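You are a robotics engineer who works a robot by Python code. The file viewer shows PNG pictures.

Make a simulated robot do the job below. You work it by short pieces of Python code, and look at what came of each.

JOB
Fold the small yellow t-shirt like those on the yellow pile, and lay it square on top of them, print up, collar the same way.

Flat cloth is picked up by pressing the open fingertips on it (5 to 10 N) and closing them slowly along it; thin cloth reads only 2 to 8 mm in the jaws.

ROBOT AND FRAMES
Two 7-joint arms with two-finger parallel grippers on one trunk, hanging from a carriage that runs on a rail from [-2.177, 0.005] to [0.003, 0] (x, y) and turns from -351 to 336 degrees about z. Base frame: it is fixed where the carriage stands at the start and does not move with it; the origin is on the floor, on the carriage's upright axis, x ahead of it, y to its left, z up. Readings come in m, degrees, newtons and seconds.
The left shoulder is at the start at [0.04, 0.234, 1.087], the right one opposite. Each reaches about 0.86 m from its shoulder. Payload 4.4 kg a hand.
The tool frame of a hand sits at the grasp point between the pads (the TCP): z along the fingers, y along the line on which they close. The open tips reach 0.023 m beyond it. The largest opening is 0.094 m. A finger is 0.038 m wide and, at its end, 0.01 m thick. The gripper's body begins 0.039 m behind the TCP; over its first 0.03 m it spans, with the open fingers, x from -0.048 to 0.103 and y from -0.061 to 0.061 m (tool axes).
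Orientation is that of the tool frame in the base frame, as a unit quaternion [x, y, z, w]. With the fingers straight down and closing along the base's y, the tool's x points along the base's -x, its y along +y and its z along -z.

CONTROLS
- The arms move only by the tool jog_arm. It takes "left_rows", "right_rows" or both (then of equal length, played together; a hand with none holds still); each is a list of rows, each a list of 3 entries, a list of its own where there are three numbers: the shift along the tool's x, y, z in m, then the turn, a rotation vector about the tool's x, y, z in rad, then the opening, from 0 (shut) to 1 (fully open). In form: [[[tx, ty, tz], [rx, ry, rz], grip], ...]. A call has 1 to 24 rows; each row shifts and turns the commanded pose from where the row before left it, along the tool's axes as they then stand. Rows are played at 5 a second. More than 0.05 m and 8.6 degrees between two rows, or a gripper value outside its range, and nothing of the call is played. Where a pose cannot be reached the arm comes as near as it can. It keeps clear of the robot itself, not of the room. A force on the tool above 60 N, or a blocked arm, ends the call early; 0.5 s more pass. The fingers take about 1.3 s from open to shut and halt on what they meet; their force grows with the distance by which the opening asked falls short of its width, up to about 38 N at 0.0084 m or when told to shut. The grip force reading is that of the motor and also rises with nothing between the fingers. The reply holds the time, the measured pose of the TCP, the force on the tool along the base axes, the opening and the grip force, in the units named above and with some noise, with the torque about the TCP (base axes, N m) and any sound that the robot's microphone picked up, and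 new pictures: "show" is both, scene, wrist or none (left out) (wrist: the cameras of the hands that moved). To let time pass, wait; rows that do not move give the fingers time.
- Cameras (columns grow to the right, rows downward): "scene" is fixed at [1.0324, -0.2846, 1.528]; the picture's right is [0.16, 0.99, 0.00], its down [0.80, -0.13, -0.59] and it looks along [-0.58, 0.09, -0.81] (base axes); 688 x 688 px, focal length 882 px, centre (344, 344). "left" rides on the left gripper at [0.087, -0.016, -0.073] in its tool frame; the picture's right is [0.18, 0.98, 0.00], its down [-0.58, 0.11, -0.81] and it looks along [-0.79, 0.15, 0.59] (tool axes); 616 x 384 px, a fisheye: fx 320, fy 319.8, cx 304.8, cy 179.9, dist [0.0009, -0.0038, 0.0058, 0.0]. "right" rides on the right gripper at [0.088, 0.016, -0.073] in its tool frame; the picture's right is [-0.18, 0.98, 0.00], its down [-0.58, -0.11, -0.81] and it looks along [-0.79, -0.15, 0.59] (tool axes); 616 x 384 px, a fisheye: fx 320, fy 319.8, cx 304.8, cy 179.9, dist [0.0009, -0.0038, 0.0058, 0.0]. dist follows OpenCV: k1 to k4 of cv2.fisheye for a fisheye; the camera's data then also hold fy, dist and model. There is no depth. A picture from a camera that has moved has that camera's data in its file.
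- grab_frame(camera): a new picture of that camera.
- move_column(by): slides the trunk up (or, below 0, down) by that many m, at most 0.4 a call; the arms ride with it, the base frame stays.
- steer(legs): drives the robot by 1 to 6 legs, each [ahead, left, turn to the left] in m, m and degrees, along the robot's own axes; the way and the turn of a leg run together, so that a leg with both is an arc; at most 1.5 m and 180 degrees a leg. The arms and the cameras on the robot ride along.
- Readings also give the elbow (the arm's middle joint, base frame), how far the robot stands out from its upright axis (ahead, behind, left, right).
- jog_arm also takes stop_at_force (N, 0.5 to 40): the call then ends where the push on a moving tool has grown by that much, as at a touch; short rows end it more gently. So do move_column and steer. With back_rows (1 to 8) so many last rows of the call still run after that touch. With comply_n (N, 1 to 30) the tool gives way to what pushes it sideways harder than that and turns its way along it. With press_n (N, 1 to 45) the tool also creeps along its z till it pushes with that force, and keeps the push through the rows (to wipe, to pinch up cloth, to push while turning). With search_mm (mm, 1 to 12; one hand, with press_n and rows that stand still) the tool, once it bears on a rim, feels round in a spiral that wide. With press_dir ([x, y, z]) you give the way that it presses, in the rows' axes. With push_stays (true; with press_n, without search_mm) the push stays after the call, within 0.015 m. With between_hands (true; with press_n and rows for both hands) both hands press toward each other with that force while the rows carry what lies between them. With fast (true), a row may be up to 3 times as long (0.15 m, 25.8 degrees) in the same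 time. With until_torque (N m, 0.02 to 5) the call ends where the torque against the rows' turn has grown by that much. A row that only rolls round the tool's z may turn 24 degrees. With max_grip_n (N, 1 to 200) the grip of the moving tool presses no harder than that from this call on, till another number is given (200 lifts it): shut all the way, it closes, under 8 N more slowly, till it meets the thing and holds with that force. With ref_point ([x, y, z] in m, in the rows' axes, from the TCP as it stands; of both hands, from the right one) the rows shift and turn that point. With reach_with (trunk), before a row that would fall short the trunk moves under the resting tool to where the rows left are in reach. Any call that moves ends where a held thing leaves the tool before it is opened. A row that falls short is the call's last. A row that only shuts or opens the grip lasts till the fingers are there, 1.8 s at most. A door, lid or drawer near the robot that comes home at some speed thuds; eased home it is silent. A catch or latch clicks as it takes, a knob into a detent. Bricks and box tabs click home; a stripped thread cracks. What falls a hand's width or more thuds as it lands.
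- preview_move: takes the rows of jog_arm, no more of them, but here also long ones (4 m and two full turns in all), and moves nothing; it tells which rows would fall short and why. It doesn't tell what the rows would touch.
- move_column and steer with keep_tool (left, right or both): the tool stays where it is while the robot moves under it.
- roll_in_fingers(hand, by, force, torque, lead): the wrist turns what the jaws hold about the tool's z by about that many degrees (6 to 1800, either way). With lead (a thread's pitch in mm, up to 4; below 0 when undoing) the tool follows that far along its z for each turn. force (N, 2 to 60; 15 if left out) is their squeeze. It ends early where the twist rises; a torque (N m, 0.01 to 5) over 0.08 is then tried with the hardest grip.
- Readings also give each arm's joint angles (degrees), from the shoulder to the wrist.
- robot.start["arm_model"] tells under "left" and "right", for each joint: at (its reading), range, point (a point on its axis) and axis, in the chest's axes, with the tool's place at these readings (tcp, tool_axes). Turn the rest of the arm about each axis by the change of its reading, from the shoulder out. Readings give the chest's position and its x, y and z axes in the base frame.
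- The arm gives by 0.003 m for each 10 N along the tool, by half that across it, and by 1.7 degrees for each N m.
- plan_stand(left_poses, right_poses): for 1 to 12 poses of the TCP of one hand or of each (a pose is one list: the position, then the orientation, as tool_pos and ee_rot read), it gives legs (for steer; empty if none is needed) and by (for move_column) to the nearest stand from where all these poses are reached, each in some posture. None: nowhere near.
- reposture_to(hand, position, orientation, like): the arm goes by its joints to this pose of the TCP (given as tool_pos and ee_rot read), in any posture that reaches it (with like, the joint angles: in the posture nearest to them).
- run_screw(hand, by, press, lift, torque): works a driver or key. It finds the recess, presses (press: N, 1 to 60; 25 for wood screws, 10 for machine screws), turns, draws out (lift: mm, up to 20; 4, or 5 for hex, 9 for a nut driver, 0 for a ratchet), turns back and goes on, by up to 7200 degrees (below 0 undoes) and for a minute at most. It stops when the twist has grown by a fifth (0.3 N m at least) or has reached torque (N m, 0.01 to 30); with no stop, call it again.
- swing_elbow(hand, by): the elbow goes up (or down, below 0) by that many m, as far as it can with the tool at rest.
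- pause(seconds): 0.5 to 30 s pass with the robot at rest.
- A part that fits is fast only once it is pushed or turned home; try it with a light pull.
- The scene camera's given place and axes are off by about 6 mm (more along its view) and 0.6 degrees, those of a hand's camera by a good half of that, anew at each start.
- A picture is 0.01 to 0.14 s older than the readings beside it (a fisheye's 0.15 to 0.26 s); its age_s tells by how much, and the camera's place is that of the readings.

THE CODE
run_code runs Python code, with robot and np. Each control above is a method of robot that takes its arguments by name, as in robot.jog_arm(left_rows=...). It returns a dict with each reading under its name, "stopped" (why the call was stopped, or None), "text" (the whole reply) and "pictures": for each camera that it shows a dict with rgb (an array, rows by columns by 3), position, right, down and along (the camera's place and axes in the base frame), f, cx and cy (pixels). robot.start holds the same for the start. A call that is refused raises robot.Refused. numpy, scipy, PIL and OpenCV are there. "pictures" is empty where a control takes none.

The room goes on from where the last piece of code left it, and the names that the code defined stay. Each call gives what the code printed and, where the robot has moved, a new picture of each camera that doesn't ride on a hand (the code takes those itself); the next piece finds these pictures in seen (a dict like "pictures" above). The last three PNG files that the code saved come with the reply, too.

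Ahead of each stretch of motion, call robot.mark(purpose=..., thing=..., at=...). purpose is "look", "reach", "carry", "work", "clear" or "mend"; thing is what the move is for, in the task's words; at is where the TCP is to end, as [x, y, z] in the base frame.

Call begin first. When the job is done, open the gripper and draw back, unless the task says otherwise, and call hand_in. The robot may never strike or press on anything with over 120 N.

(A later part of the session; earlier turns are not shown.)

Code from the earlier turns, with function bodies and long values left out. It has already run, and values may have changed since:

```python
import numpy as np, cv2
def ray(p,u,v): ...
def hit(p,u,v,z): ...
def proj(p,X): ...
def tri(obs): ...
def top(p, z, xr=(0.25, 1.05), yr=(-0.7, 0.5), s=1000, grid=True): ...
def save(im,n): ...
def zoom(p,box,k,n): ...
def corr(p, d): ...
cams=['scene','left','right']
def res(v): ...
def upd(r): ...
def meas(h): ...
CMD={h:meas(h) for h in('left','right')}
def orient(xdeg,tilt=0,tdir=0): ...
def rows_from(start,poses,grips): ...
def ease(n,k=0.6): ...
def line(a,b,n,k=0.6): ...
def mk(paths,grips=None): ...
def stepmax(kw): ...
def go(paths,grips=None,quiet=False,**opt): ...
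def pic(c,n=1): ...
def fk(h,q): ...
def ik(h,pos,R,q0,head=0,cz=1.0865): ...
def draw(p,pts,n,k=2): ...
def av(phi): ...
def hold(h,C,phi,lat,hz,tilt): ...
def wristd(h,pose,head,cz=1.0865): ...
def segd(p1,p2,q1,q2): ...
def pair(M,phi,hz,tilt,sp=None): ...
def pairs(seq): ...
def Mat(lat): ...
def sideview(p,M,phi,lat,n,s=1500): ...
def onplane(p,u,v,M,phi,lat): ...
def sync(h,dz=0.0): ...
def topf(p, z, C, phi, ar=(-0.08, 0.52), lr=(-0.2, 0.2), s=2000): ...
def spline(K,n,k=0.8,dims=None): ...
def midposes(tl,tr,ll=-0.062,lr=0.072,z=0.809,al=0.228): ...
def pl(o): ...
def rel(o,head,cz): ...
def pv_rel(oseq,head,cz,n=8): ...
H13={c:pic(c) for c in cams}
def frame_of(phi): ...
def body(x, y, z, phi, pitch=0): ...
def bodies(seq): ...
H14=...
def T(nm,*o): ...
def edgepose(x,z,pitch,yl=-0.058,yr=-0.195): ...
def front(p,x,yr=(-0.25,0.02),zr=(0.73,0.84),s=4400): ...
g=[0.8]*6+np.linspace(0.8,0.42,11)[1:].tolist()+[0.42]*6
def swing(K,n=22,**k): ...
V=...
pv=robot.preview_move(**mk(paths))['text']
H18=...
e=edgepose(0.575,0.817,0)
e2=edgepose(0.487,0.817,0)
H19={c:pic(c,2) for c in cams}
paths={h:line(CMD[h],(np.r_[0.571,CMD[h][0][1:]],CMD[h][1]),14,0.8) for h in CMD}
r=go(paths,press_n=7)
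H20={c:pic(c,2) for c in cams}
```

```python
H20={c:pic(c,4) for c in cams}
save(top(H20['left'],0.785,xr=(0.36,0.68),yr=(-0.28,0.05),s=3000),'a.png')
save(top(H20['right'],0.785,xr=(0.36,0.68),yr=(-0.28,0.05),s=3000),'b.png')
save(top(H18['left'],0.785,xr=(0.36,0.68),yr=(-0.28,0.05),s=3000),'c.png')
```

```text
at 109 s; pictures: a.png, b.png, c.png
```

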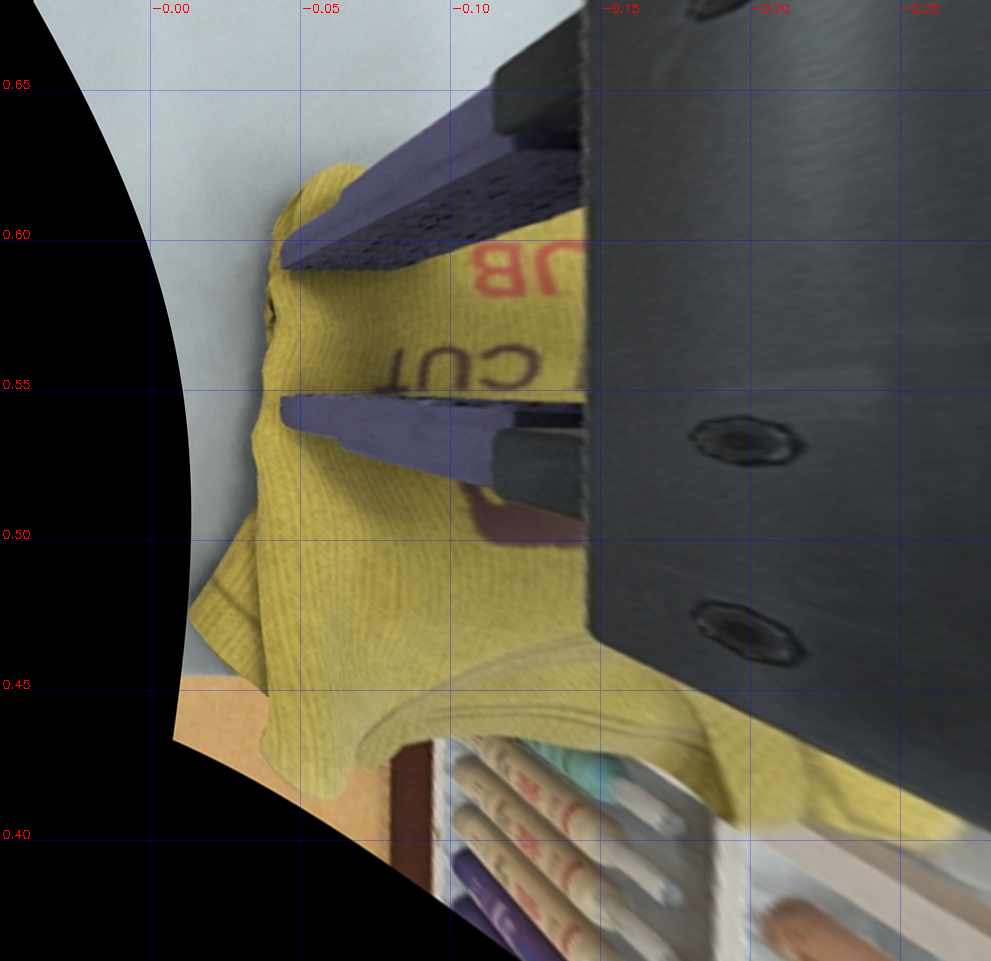

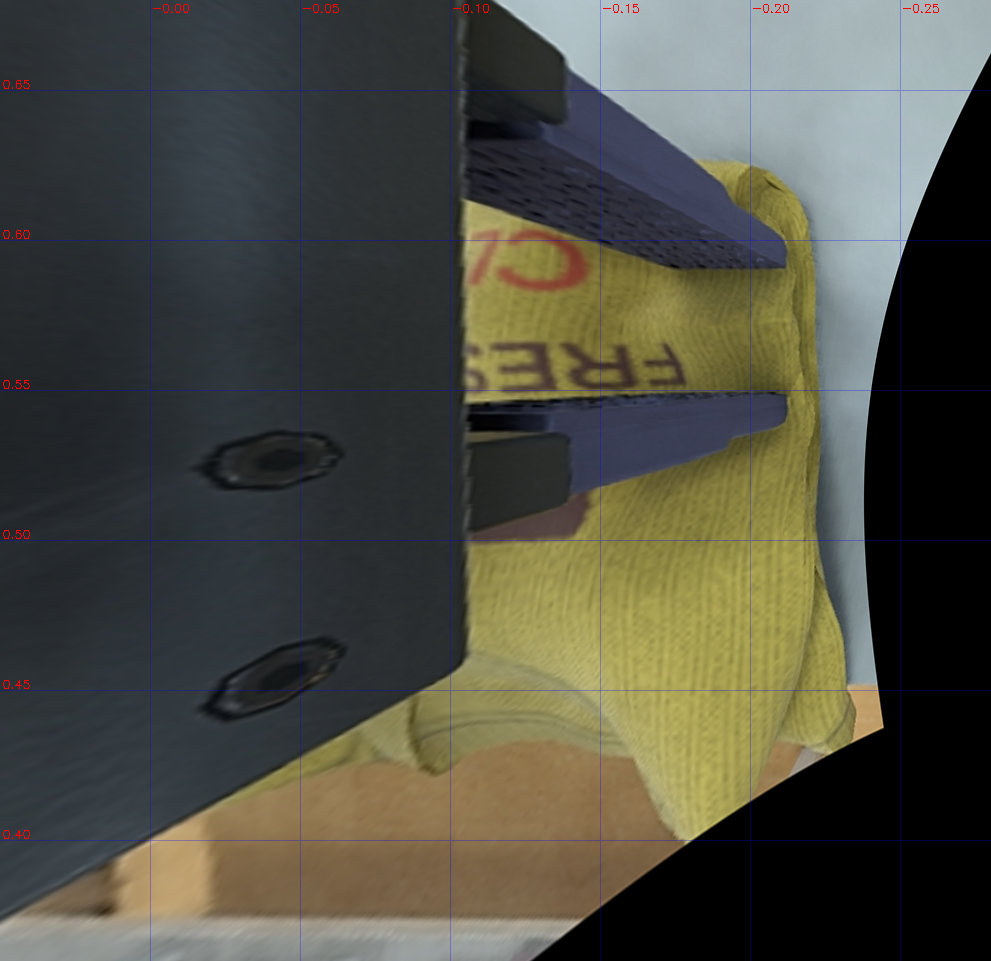

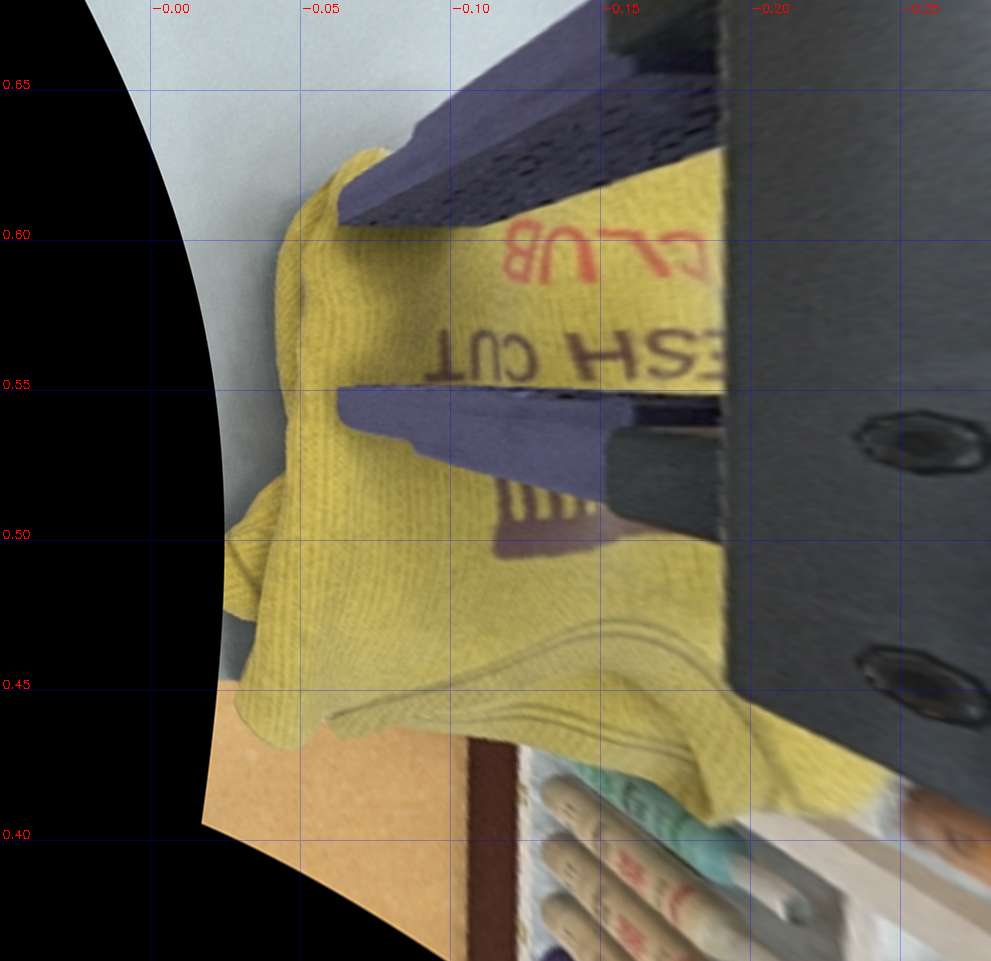

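```python
H20['left']=pic('left',10)
def enh(p,box,k,gm=1.0):
    im=p['rgb'][box[1]:box[3],box[0]:box[2]].astype(float); im=cv2.resize(im,None,fx=k,fy=k,interpolation=cv2.INTER_LANCZOS4)
    im=im+1.2*(im-cv2.GaussianBlur(im,(0,0),k*4)); return (255*(np.clip(im,0,255)/255)**gm).astype(np.uint8)
save(enh(H20['left'],(0,0,200,110),6),'a.png')
save(np.hstack([enh(H19['left'],(110,0,260,110),4),enh(H18['left'],(60,0,210,110),4)]),'b.png')
save(np.hstack([enh(H13['left'],(270,0,480,150),3),enh(H14['left'],(230,0,420,150),3)]),'c.png')
```

```text
at 109 s; pictures: a.png, b.png, c.png
```

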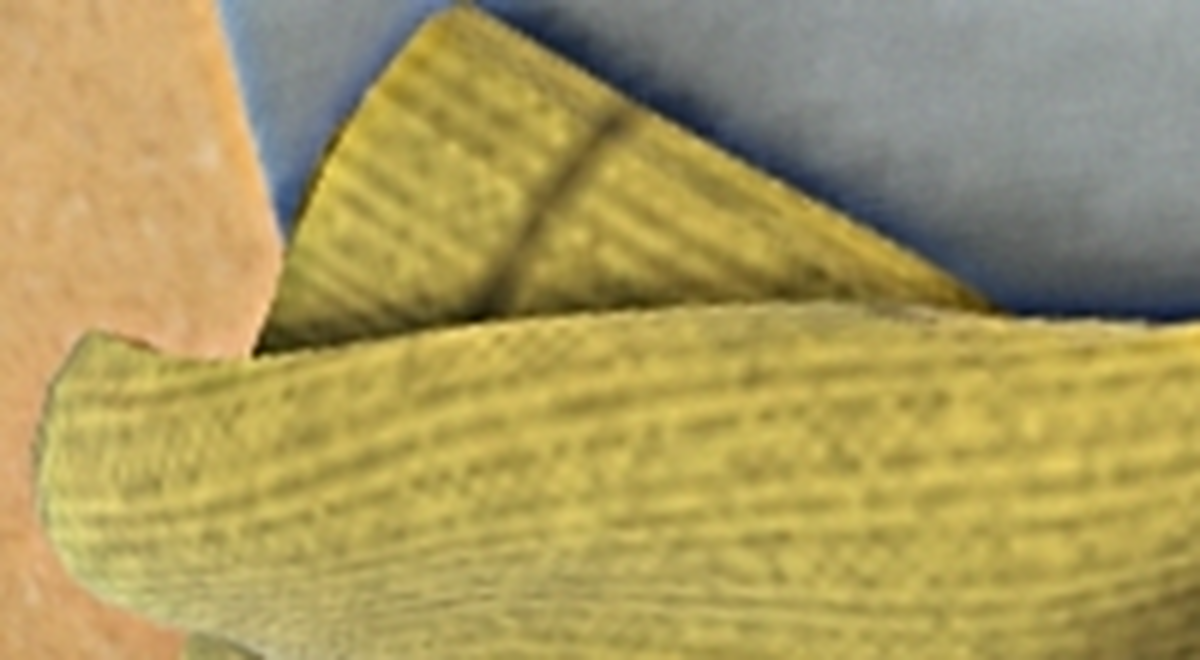

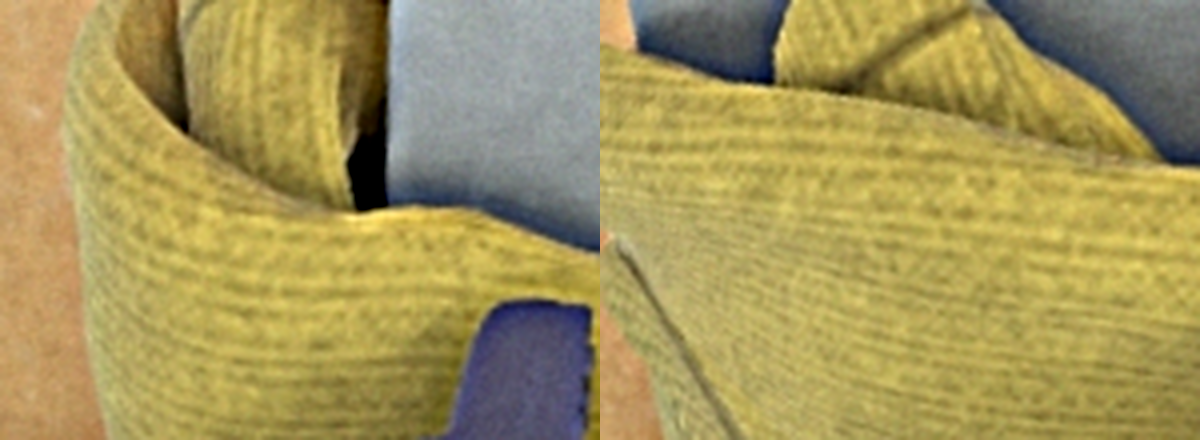

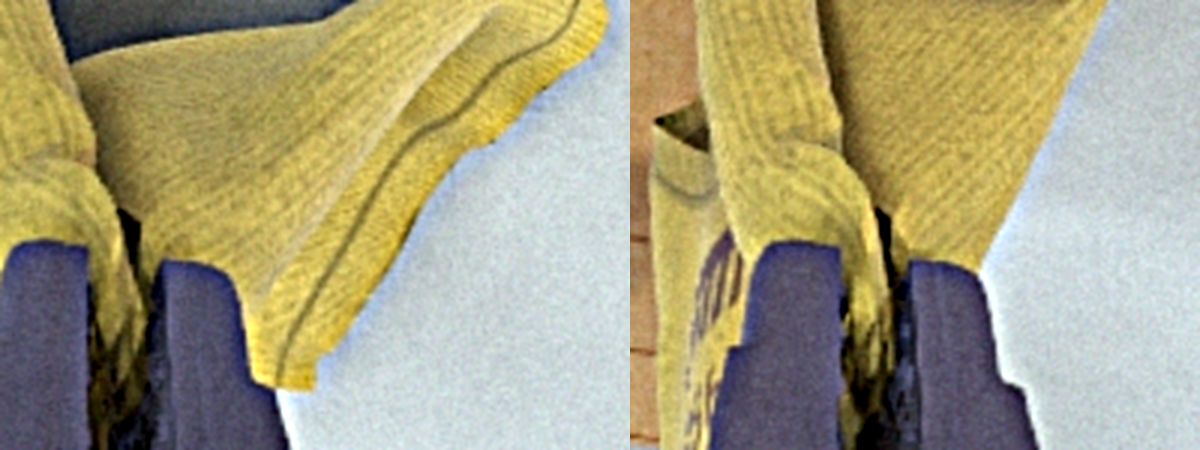

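```python
for h in CMD: CMD[h]=(np.r_[CMD[h][0][:2],meas(h)[0][2]-0.001],CMD[h][1])
def E(x,z,w=1): return edgepose(x,z,0,yl=-0.058-0.005*w,yr=-0.195+0.003*w)
es=[E(0.571,0.826,0),E(0.576,0.837,0.1),E(0.590,0.841,0.5),E(0.604,0.838,0.9),E(0.609,0.829,1),E(0.609,0.818,1)]
g=[0.42,0.3,0.15,0.06,0.06,0.06]
paths={h:[e[h] for e in es] for h in CMD}
test={h:paths[h]+[E(x,0.812)[h] for x in np.linspace(0.609,0.468,8)] for h in CMD}
pv=robot.preview_move(**mk(test))['text']; print(pv)
if pv.startswith('every row'):
    robot.mark(purpose='mend',thing='folded small yellow t-shirt: hold it at the fold and let it hang so the side flap straightens',at=[0.468,-0.063,0.813])
    r=go(paths,{'left':g,'right':g},quiet=True); print(r['left_wrist_force'],r['right_wrist_force'],r['stopped'])
    H21={c:pic(c,2) for c in cams}
    draw(H21['left'],[],'a.png');draw(H21['right'],[],'b.png')
```

```text
every row is in reach
left off aim mm [-2.2 -0.4 -1.5] deg 0.4
right off aim mm [-1.5  0.5 -1. ] deg 0.23
[-1.5, -0.1, 2.7] [-1.0, 1.9, 3.1] None
at 111 s; pictures: scene, a.png, b.png
```

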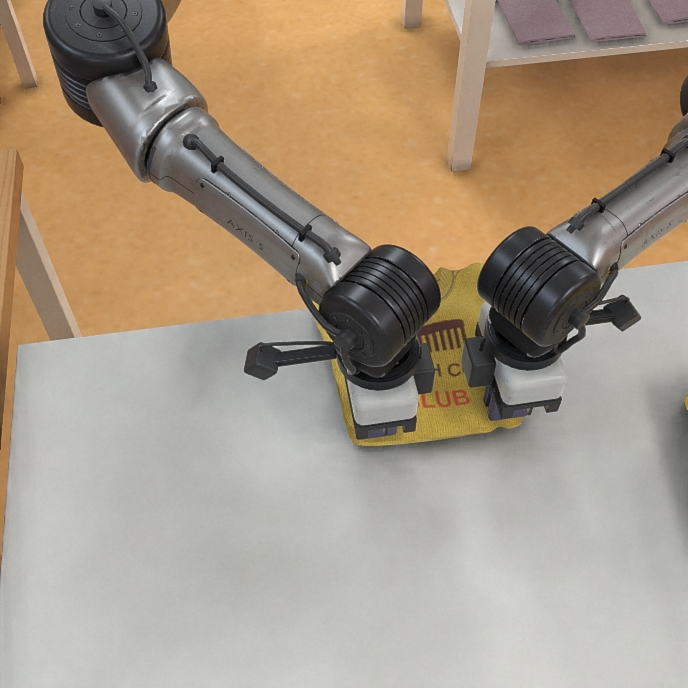

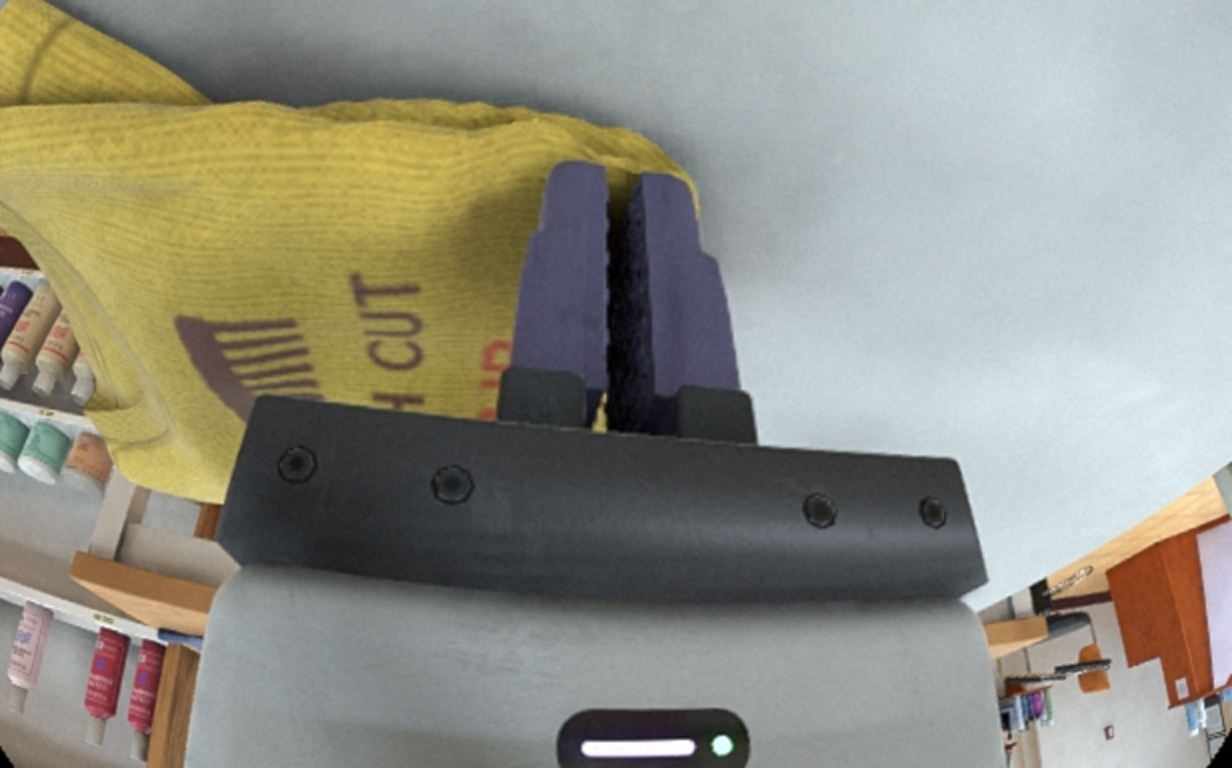

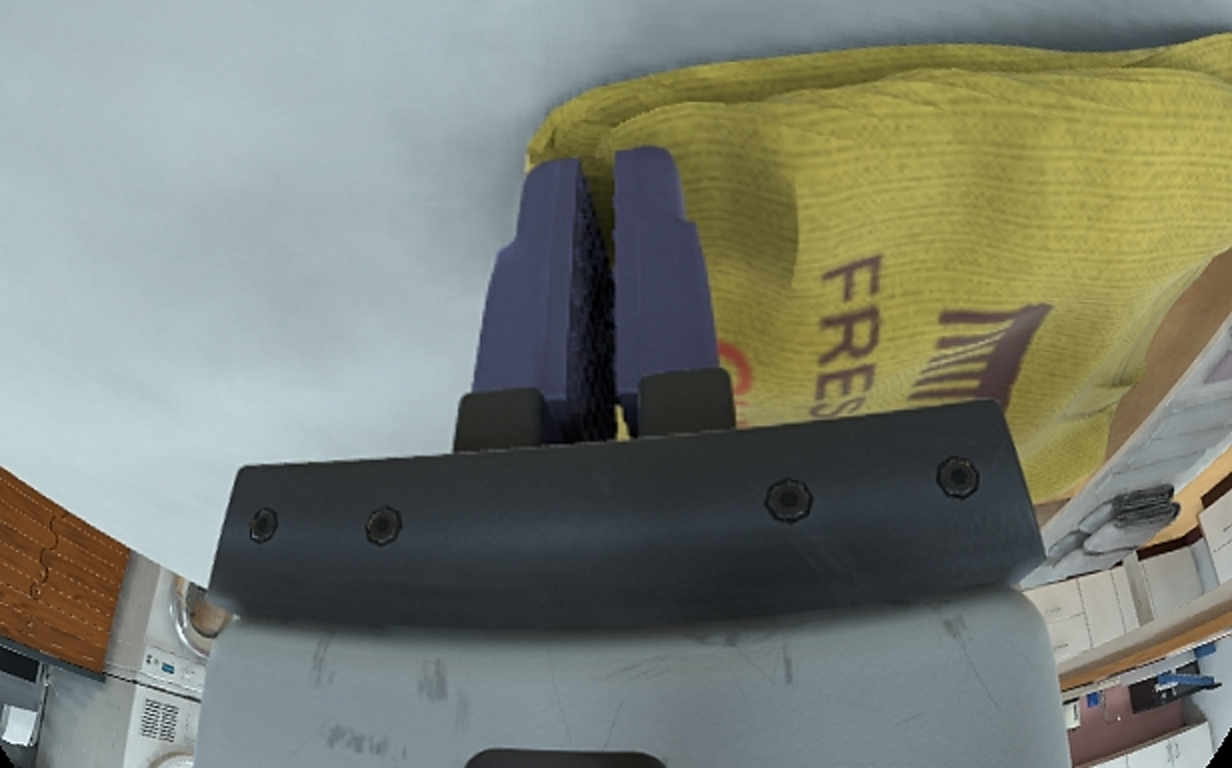

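```python
paths={h:[CMD[h]]*5+line(CMD[h],(np.r_[0.468,CMD[h][0][1:]],CMD[h][1]),16,0.8) for h in CMD}
r=go(paths,press_n=8)
H22={c:pic(c,2) for c in cams}
draw(H22['left'],[],'a.png');draw(H22['right'],[],'b.png')
```

```text
t: 115.9
left_tool_pos: [0.4681, -0.0643, 0.812]
left_ee_rot: [0.706, 0.708, -0.001, 0.0]
left_wrist_force: [2.2, 0.9, 8.7]
left_wrist_torque: [0.04, -0.02, -0.13]
left_finger_gap: 0.0053
left_grip_force: 0.1
left_joint angles: [59.2, 14.0, -75.6, 95.3, 60.8, -98.0, -8.0]
left_elbow: [0.393, 0.253, 0.943]
right_tool_pos: [0.4698, -0.1923, 0.8111]
right_ee_rot: [0.708, -0.706, 0.001, -0.003]
right_wrist_force: [3.0, 3.2, 7.9]
right_wrist_torque: [-0.5, 0.05, -0.14]
right_finger_gap: 0.0049
right_grip_force: 0.1
right_joint angles: [76.3, 35.9, -97.1, 104.3, 75.1, -78.0, -26.0]
right_elbow: [0.302, -0.465, 1.046]
left joints allow a turn about the tool's z of: [170.0, -190.0]
right joints allow a turn about the tool's z of: [220.0, -150.0]
trunk travel left (down, up): [-0.264, 0.506]
robot x, y, heading: [0.0003, -0.0008, -6.5]
stands out: [0.54, 0.09, 0.36, 0.5]
chest position: [0.0016, -0.0002, 1.126]
chest axes: [[0.9938, -0.1111, 0.0014], [0.1111, 0.9938, 0.0], [-0.0014, 0.0002, 1.0]]
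left off aim mm [ 0.1 -1.3 -6. ] deg 0.2
right off aim mm [ 1.8 -0.3 -6.9] deg 0.4
at 118 s; pictures: scene, a.png, b.png
```

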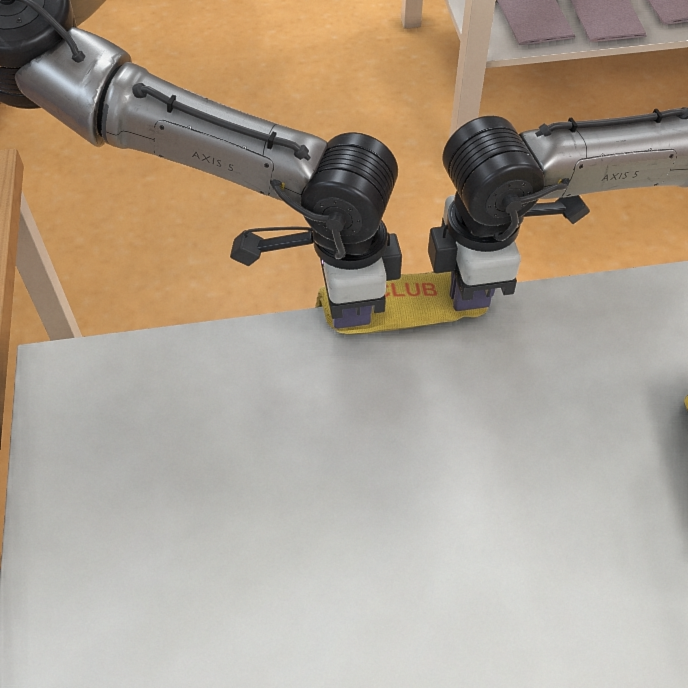

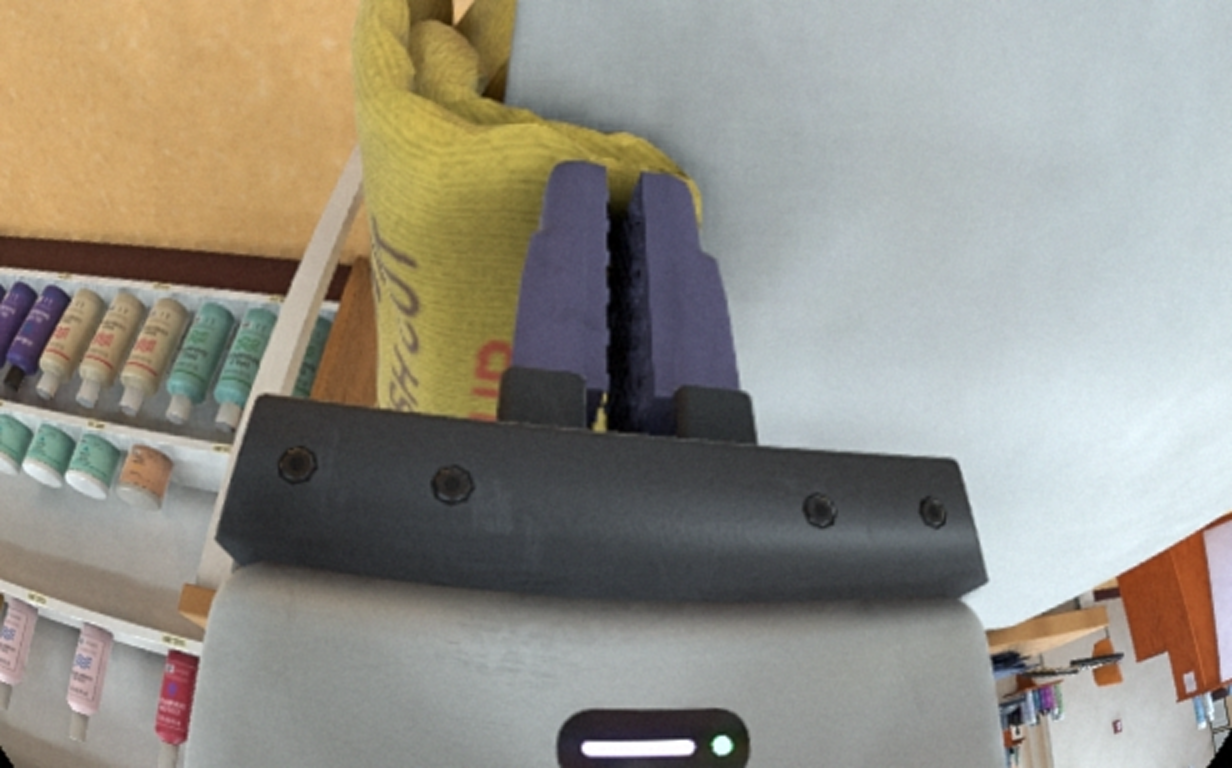

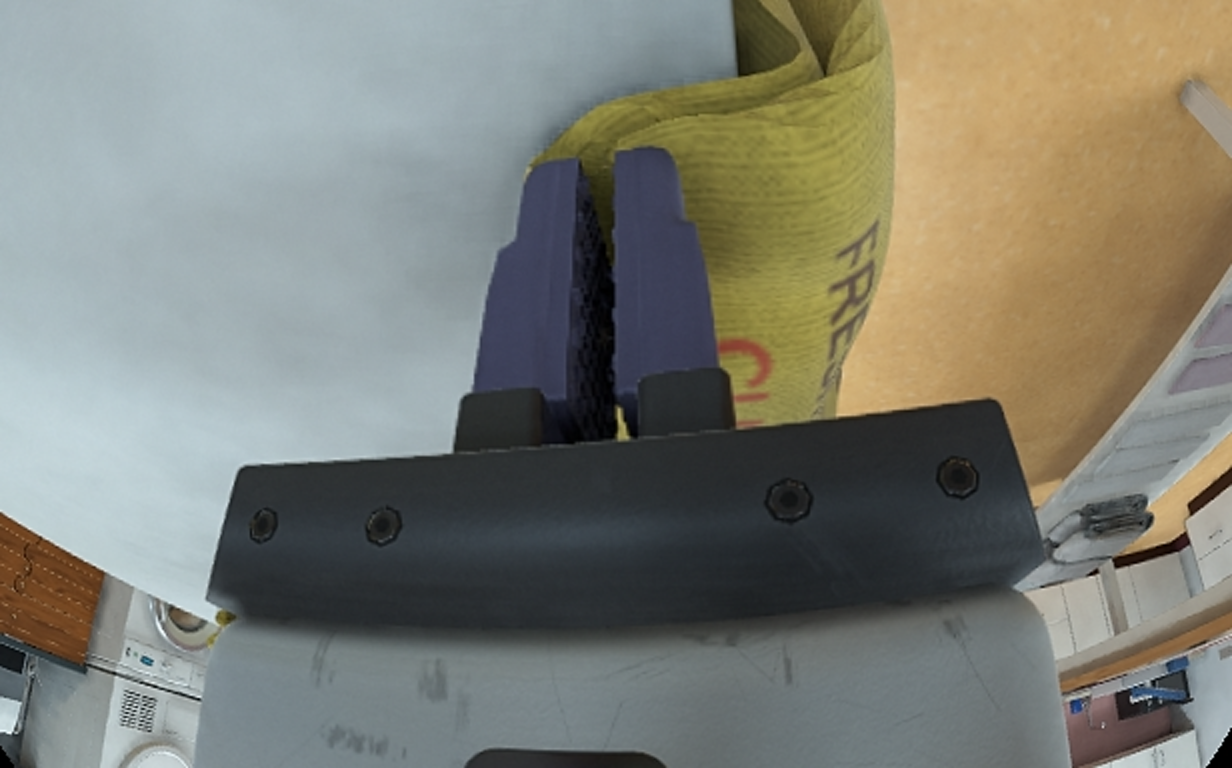

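```python
save(np.hstack([enh(H22['left'],(160,0,300,100),4,0.8),enh(H22['right'],(330,0,470,100),4,0.8)]),'c.png')
for h in CMD: CMD[h]=(np.r_[CMD[h][0][:2],meas(h)[0][2]-0.001],CMD[h][1])
paths={h:line(CMD[h],(np.r_[0.600,CMD[h][0][1:]],CMD[h][1]),22,0.7) for h in CMD}
robot.mark(purpose='mend',thing='folded small yellow t-shirt: slide it back onto the table with the flaps closed',at=[0.60,-0.063,0.813])
r=go(paths,press_n=8)
H23={c:pic(c,2) for c in cams}
draw(H23['left'],[],'a.png');draw(H23['right'],[],'b.png')
```

```text
t: 122.7
left_tool_pos: [0.5973, -0.0643, 0.812]
left_ee_rot: [0.706, 0.708, -0.002, -0.004]
left_wrist_force: [-3.0, -0.2, 8.0]
left_wrist_torque: [0.08, 0.1, -0.1]
left_finger_gap: 0.0056
left_grip_force: 0.7
left_joint angles: [65.8, 6.7, -72.9, 64.3, 62.8, -91.7, -29.9]
left_elbow: [0.411, 0.204, 0.981]
right_tool_pos: [0.5988, -0.1917, 0.8106]
right_ee_rot: [0.709, -0.705, -0.002, -0.001]
right_wrist_force: [-2.0, 0.8, 8.6]
right_wrist_torque: [-0.09, 0.09, -0.03]
right_finger_gap: 0.0055
right_grip_force: 1.1
right_joint angles: [76.6, 22.4, -92.8, 71.1, 80.9, -78.5, -46.8]
right_elbow: [0.347, -0.389, 1.042]
left joints allow a turn about the tool's z of: [140.0, -230.0]
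right joints allow a turn about the tool's z of: [220.0, -120.0]
trunk travel left (down, up): [-0.264, 0.506]
robot x, y, heading: [0.0003, -0.0008, -6.5]
stands out: [0.67, 0.09, 0.33, 0.42]
chest position: [0.0002, -0.0002, 1.126]
chest axes: [[0.9938, -0.1111, 0.0002], [0.1111, 0.9938, -0.0002], [-0.0002, 0.0002, 1.0]]
left off aim mm [-2.7 -1.3  1. ] deg 0.54
right off aim mm [-1.2  0.3  0.5] deg 0.41
at 124 s; pictures: scene, c.png, a.png, b.png
```

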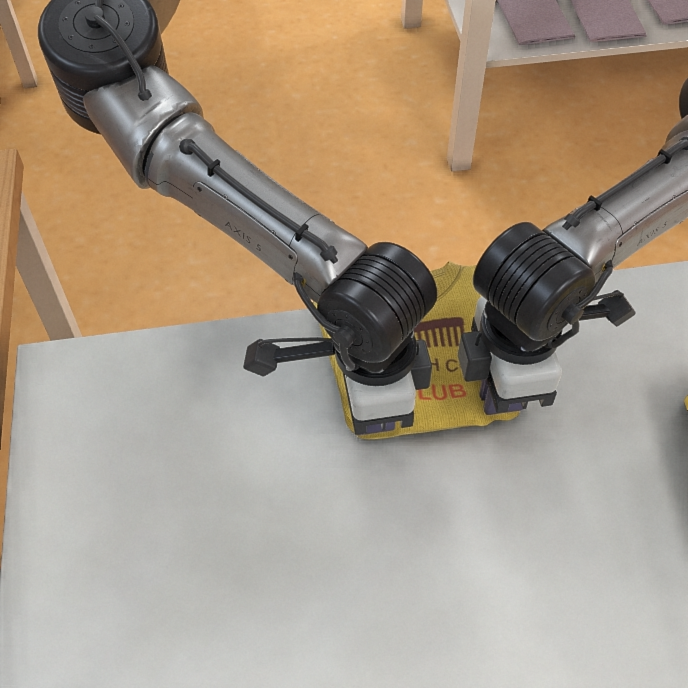

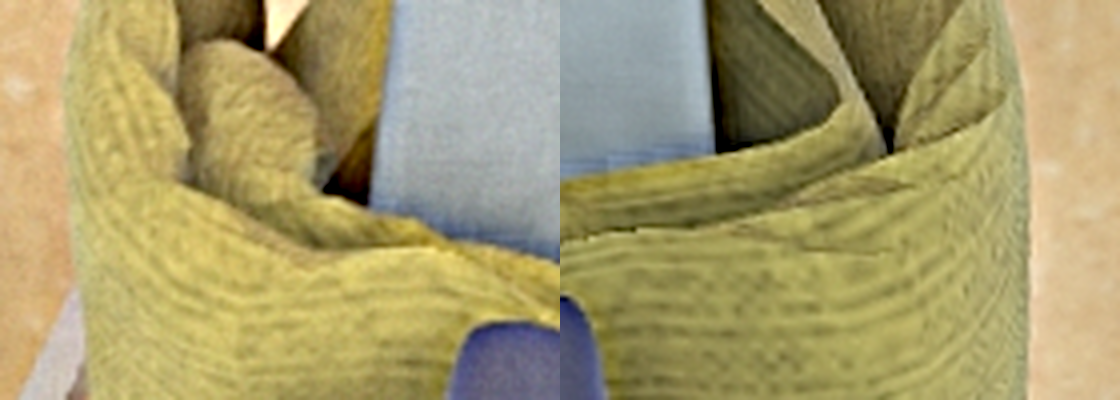

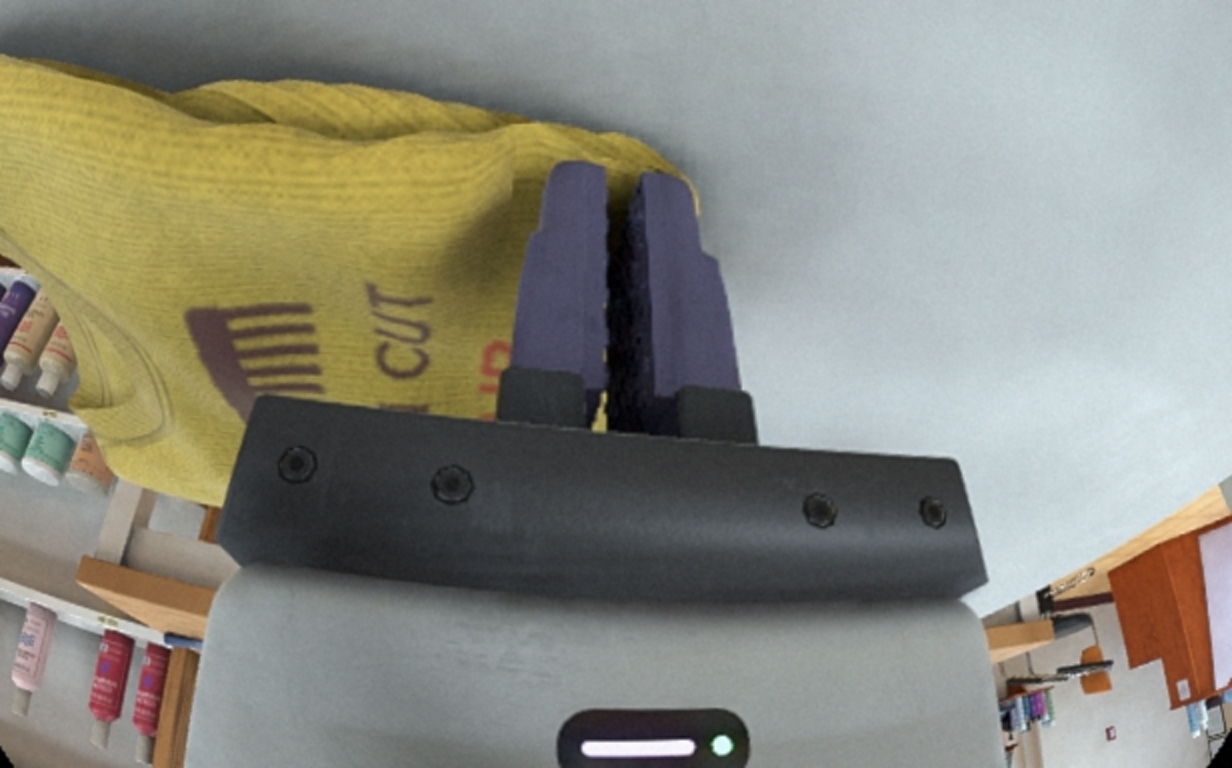

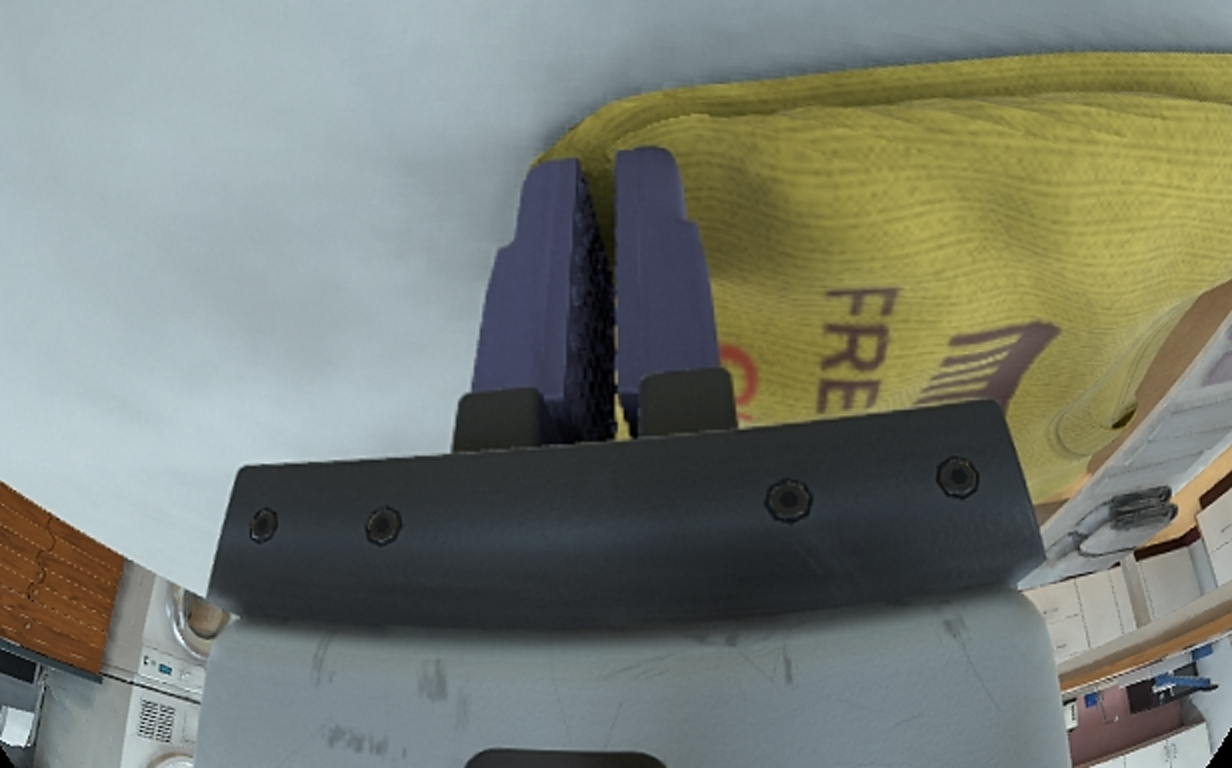

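```python
for h in CMD: CMD[h]=(np.r_[CMD[h][0][:2],meas(h)[0][2]-0.001],CMD[h][1])
K=np.array([[0.600,0.811,0],[0.598,0.85,3],[0.565,0.89,25],[0.49,0.905,58],[0.395,0.878,82],[0.355,0.825,92],[0.358,0.778,98]])
sq=spline(np.c_[K[:,:2],K[:,2]/400],24,0.5)
es=[edgepose(x,z,pt*400,yl=-0.063+0.005*min(1,i/10),yr=-0.192-0.003*min(1,i/10)) for i,(x,z,pt) in enumerate(sq)]
paths={h:[e[h] for e in es] for h in CMD}
g=[0.06]*3+np.linspace(0.06,0.85,14)[1:].tolist()+[0.85]*8
kw=mk(paths,{'left':g,'right':g}); print(stepmax(kw)); pv=robot.preview_move(**kw)['text']; print(pv)
if pv.startswith('every row'):
    robot.mark(purpose='reach',thing='folded small yellow t-shirt, collar end',at=[0.42,-0.058,0.785])
    r=go(paths,{'left':g,'right':g})
    H24={c:pic(c,4) for c in cams}
    save(np.vstack([front(H24['left'],0.42,yr=(-0.25,0.03),s=4200),front(H24['right'],0.42,yr=(-0.25,0.03),s=4200)]),'a.png')
    save(top(H24['scene'],0.795,xr=(0.36,0.68),yr=(-0.28,0.03),s=3000),'b.png')
```

```text
{'left_rows': (np.float64(0.0221), np.float64(7.4), 24), 'right_rows': (np.float64(0.0221), np.float64(7.4), 24)}
every row is in reach
t: 129.1
left_tool_pos: [0.3557, -0.0586, 0.7771]
left_ee_rot: [0.466, 0.464, 0.535, 0.53]
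left_wrist_force: [0.4, -0.5, 1.2]
left_wrist_torque: [-0.18, 0.01, -0.36]
left_finger_gap: 0.0799
left_grip_force: 0.2
left_joint angles: [25.4, 13.0, -92.3, 102.8, -72.8, -98.6, -0.4]
left_elbow: [0.229, 0.264, 0.79]
right_tool_pos: [0.357, -0.1957, 0.7761]
right_ee_rot: [-0.463, 0.463, -0.531, 0.538]
right_wrist_force: [-0.2, 0.7, 4.9]
right_wrist_torque: [-0.17, 0.22, 0.07]
right_finger_gap: 0.0802
right_grip_force: 0.1
right_joint angles: [45.7, 41.3, -115.4, 117.7, -67.5, -95.0, 23.2]
right_elbow: [0.193, -0.485, 0.907]
left joints allow a turn about the tool's z of: [180.0, -170.0]
right joints allow a turn about the tool's z of: [150.0, -200.0]
trunk travel left (down, up): [-0.264, 0.506]
robot x, y, heading: [0.0003, -0.0008, -6.5]
stands out: [0.41, 0.09, 0.34, 0.54]
chest position: [-0.0, -0.0002, 1.1262]
chest axes: [[0.9938, -0.1111, 0.0001], [0.1111, 0.9938, -0.0002], [0.0, 0.0002, 1.0]]
left off aim mm [-2.3 -0.6 -0.9] deg 0.51
right off aim mm [-1.  -0.7 -1.9] deg 0.6
at 129 s; pictures: scene, a.png, b.png
```

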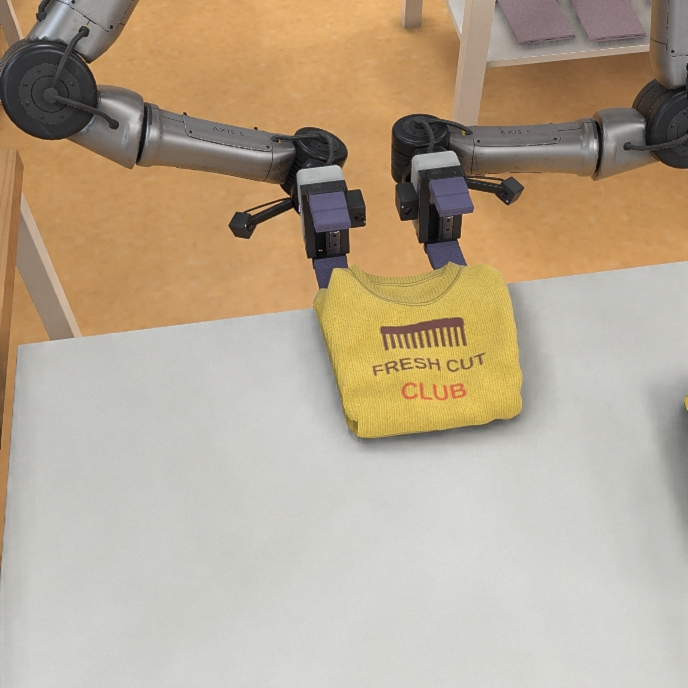

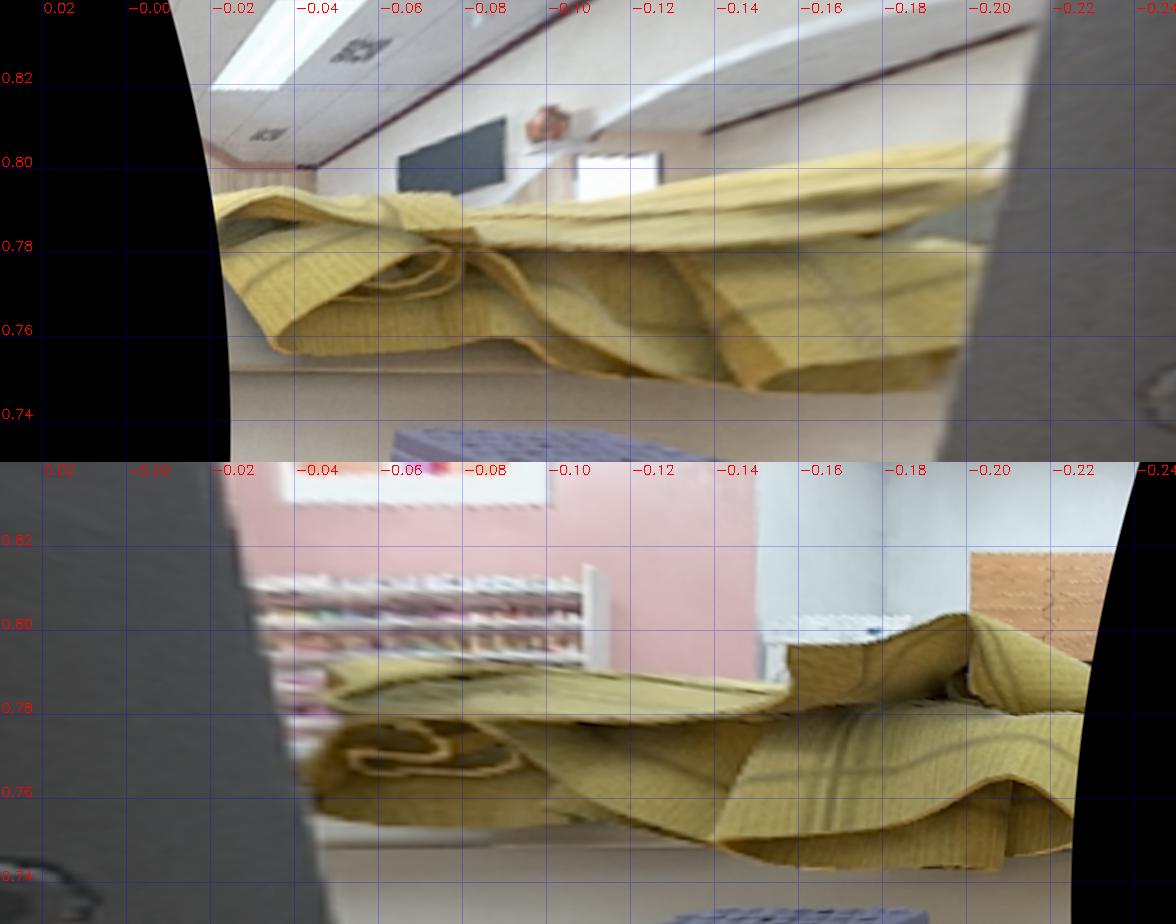

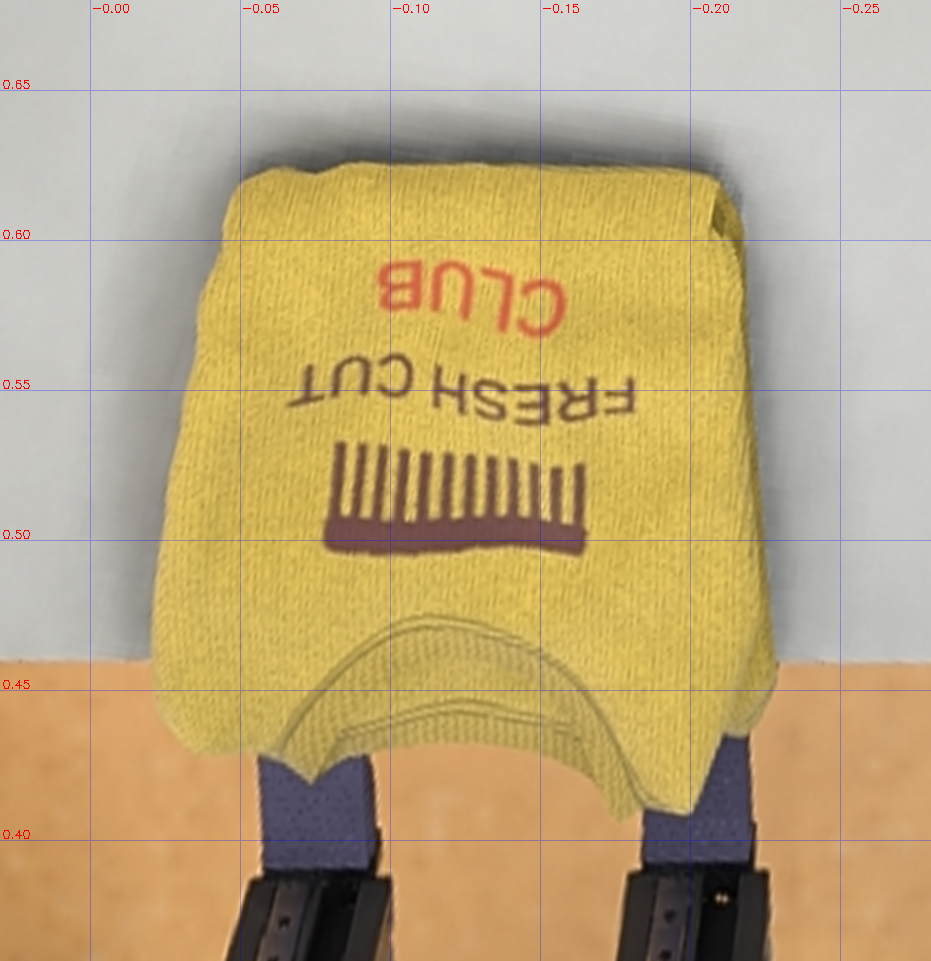

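```python
print([np.round(hit(H22['left'],*uv,0.780),4) for uv in[(257.5,5),(253,48)]],[np.round(hit(H22['right'],*uv,0.780),4) for uv in[(367,5),(369,35)]])
def scoop(xt,zt,gap,pitch,**k):
    # xt: foremost point of the lower finger, zt: height of its pad's tip
    s,c=np.sin(np.radians(pitch-90)),np.cos(np.radians(pitch-90))
    x=xt-0.023*c-(gap/2+0.010)*max(s,0)-gap/2*min(s,0); z=zt-0.023*s+gap/2*c
    return edgepose(x,z,pitch,**k)
YL,YR=-0.053,-0.197
A=[(0.40,0.735,0.088,102),(0.415,0.732,0.094,107),(0.430,0.731,0.094,111),(0.439,0.732,0.094,113),(0.441,0.733,0.094,113)]
B=[(0.441,0.739,0.087,113),(0.441,0.746,0.079,113),(0.441,0.753,0.070,112),(0.441,0.760,0.061,111),(0.441,0.766,0.052,109),(0.441,0.772,0.043,106),(0.441,0.776,0.035,103),(0.441,0.779,0.028,100),(0.441,0.781,0.021,98)]
def sc(Lst):
    es=[scoop(*a,yl=YL,yr=YR) for a in Lst]; return {h:[e[h] for e in es] for h in CMD},[min(1,a[2]/0.094) for a in Lst]
pa,ga=sc(A); pab,gab=sc(A+B)
print([np.round(p[0],3).tolist() for p in pab['left']])
print(stepmax(mk(pab)),robot.preview_move(**mk(pab,{'left':gab,'right':gab}))['text'])
```

```text
[array([ 0.4447, -0.0198,  0.78  ]), array([ 0.4449, -0.0377,  0.78  ])] [array([ 0.4428, -0.2327,  0.78  ]), array([ 0.443 , -0.2208,  0.78  ])]
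[[0.366, -0.053, 0.773], [0.376, -0.053, 0.77], [0.388, -0.053, 0.767], [0.396, -0.053, 0.766], [0.398, -0.053, 0.767], [0.399, -0.053, 0.77], [0.4, -0.053, 0.773], [0.403, -0.053, 0.777], [0.405, -0.053, 0.78], [0.408, -0.053, 0.783], [0.41, -0.053, 0.786], [0.412, -0.053, 0.788], [0.414, -0.053, 0.789], [0.415, -0.053, 0.788]]
{'left_rows': (np.float64(0.0123), np.float64(5.0), 14), 'right_rows': (np.float64(0.0123), np.float64(5.0), 14)} every row is in reach
at 129 s; pictures: scene
```

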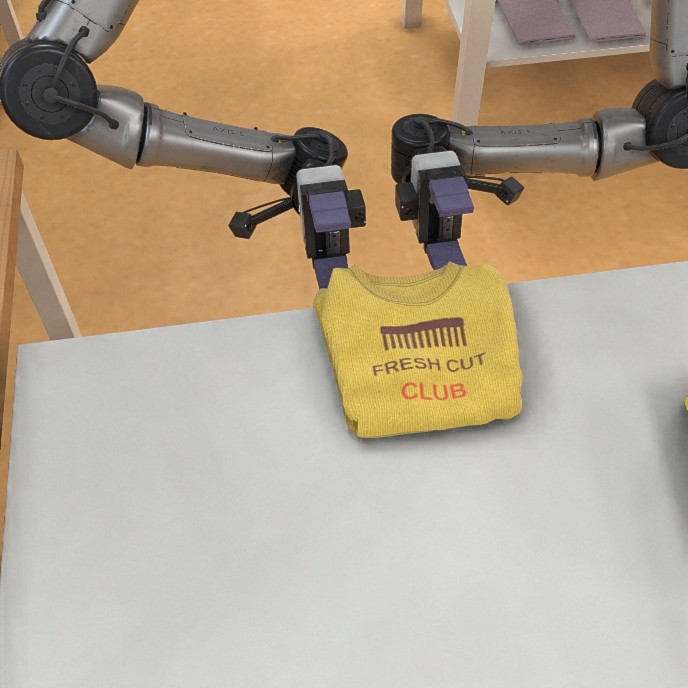

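```python
YL,YR=-0.055,-0.197
A=[(0.40,0.734,0.090,102),(0.415,0.731,0.094,107),(0.429,0.730,0.094,111),(0.437,0.731,0.094,113),(0.4395,0.732,0.094,113)]
pa,ga=sc(A)
r=go(pa,{'left':ga,'right':ga})
H25={c:pic(c,2) for c in cams}
draw(H25['left'],[],'a.png');draw(H25['right'],[],'b.png')
```

```text
t: 130.5
left_tool_pos: [0.3933, -0.0554, 0.7651]
left_ee_rot: [0.394, 0.392, 0.589, 0.587]
left_wrist_force: [-1.9, -0.6, 2.1]
left_wrist_torque: [-0.18, 0.01, -0.54]
left_finger_gap: 0.0939
left_grip_force: 0.0
left_joint angles: [28.8, 12.2, -93.5, 90.0, -82.7, -97.9, 10.0]
left_elbow: [0.248, 0.257, 0.8]
right_tool_pos: [0.3945, -0.1974, 0.7638]
right_ee_rot: [-0.389, 0.39, -0.587, 0.593]
right_wrist_force: [-0.3, 1.5, 6.5]
right_wrist_torque: [-0.03, 0.38, 0.1]
right_finger_gap: 0.0939
right_grip_force: 0.1
right_joint angles: [43.0, 37.1, -110.6, 102.7, -79.2, -96.0, 31.2]
right_elbow: [0.198, -0.461, 0.888]
left joints allow a turn about the tool's z of: [180.0, -160.0]
right joints allow a turn about the tool's z of: [140.0, -210.0]
trunk travel left (down, up): [-0.264, 0.506]
robot x, y, heading: [0.0003, -0.0008, -6.5]
stands out: [0.46, 0.09, 0.34, 0.51]
chest position: [-0.0002, -0.0, 1.1271]
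chest axes: [[0.9938, -0.1111, -0.0002], [0.1111, 0.9938, -0.0001], [0.0002, 0.0001, 1.0]]
left off aim mm [-2.8 -0.4 -1.2] deg 0.56
right off aim mm [-1.6 -0.4 -2.5] deg 0.51
at 130 s; pictures: scene, a.png, b.png
```

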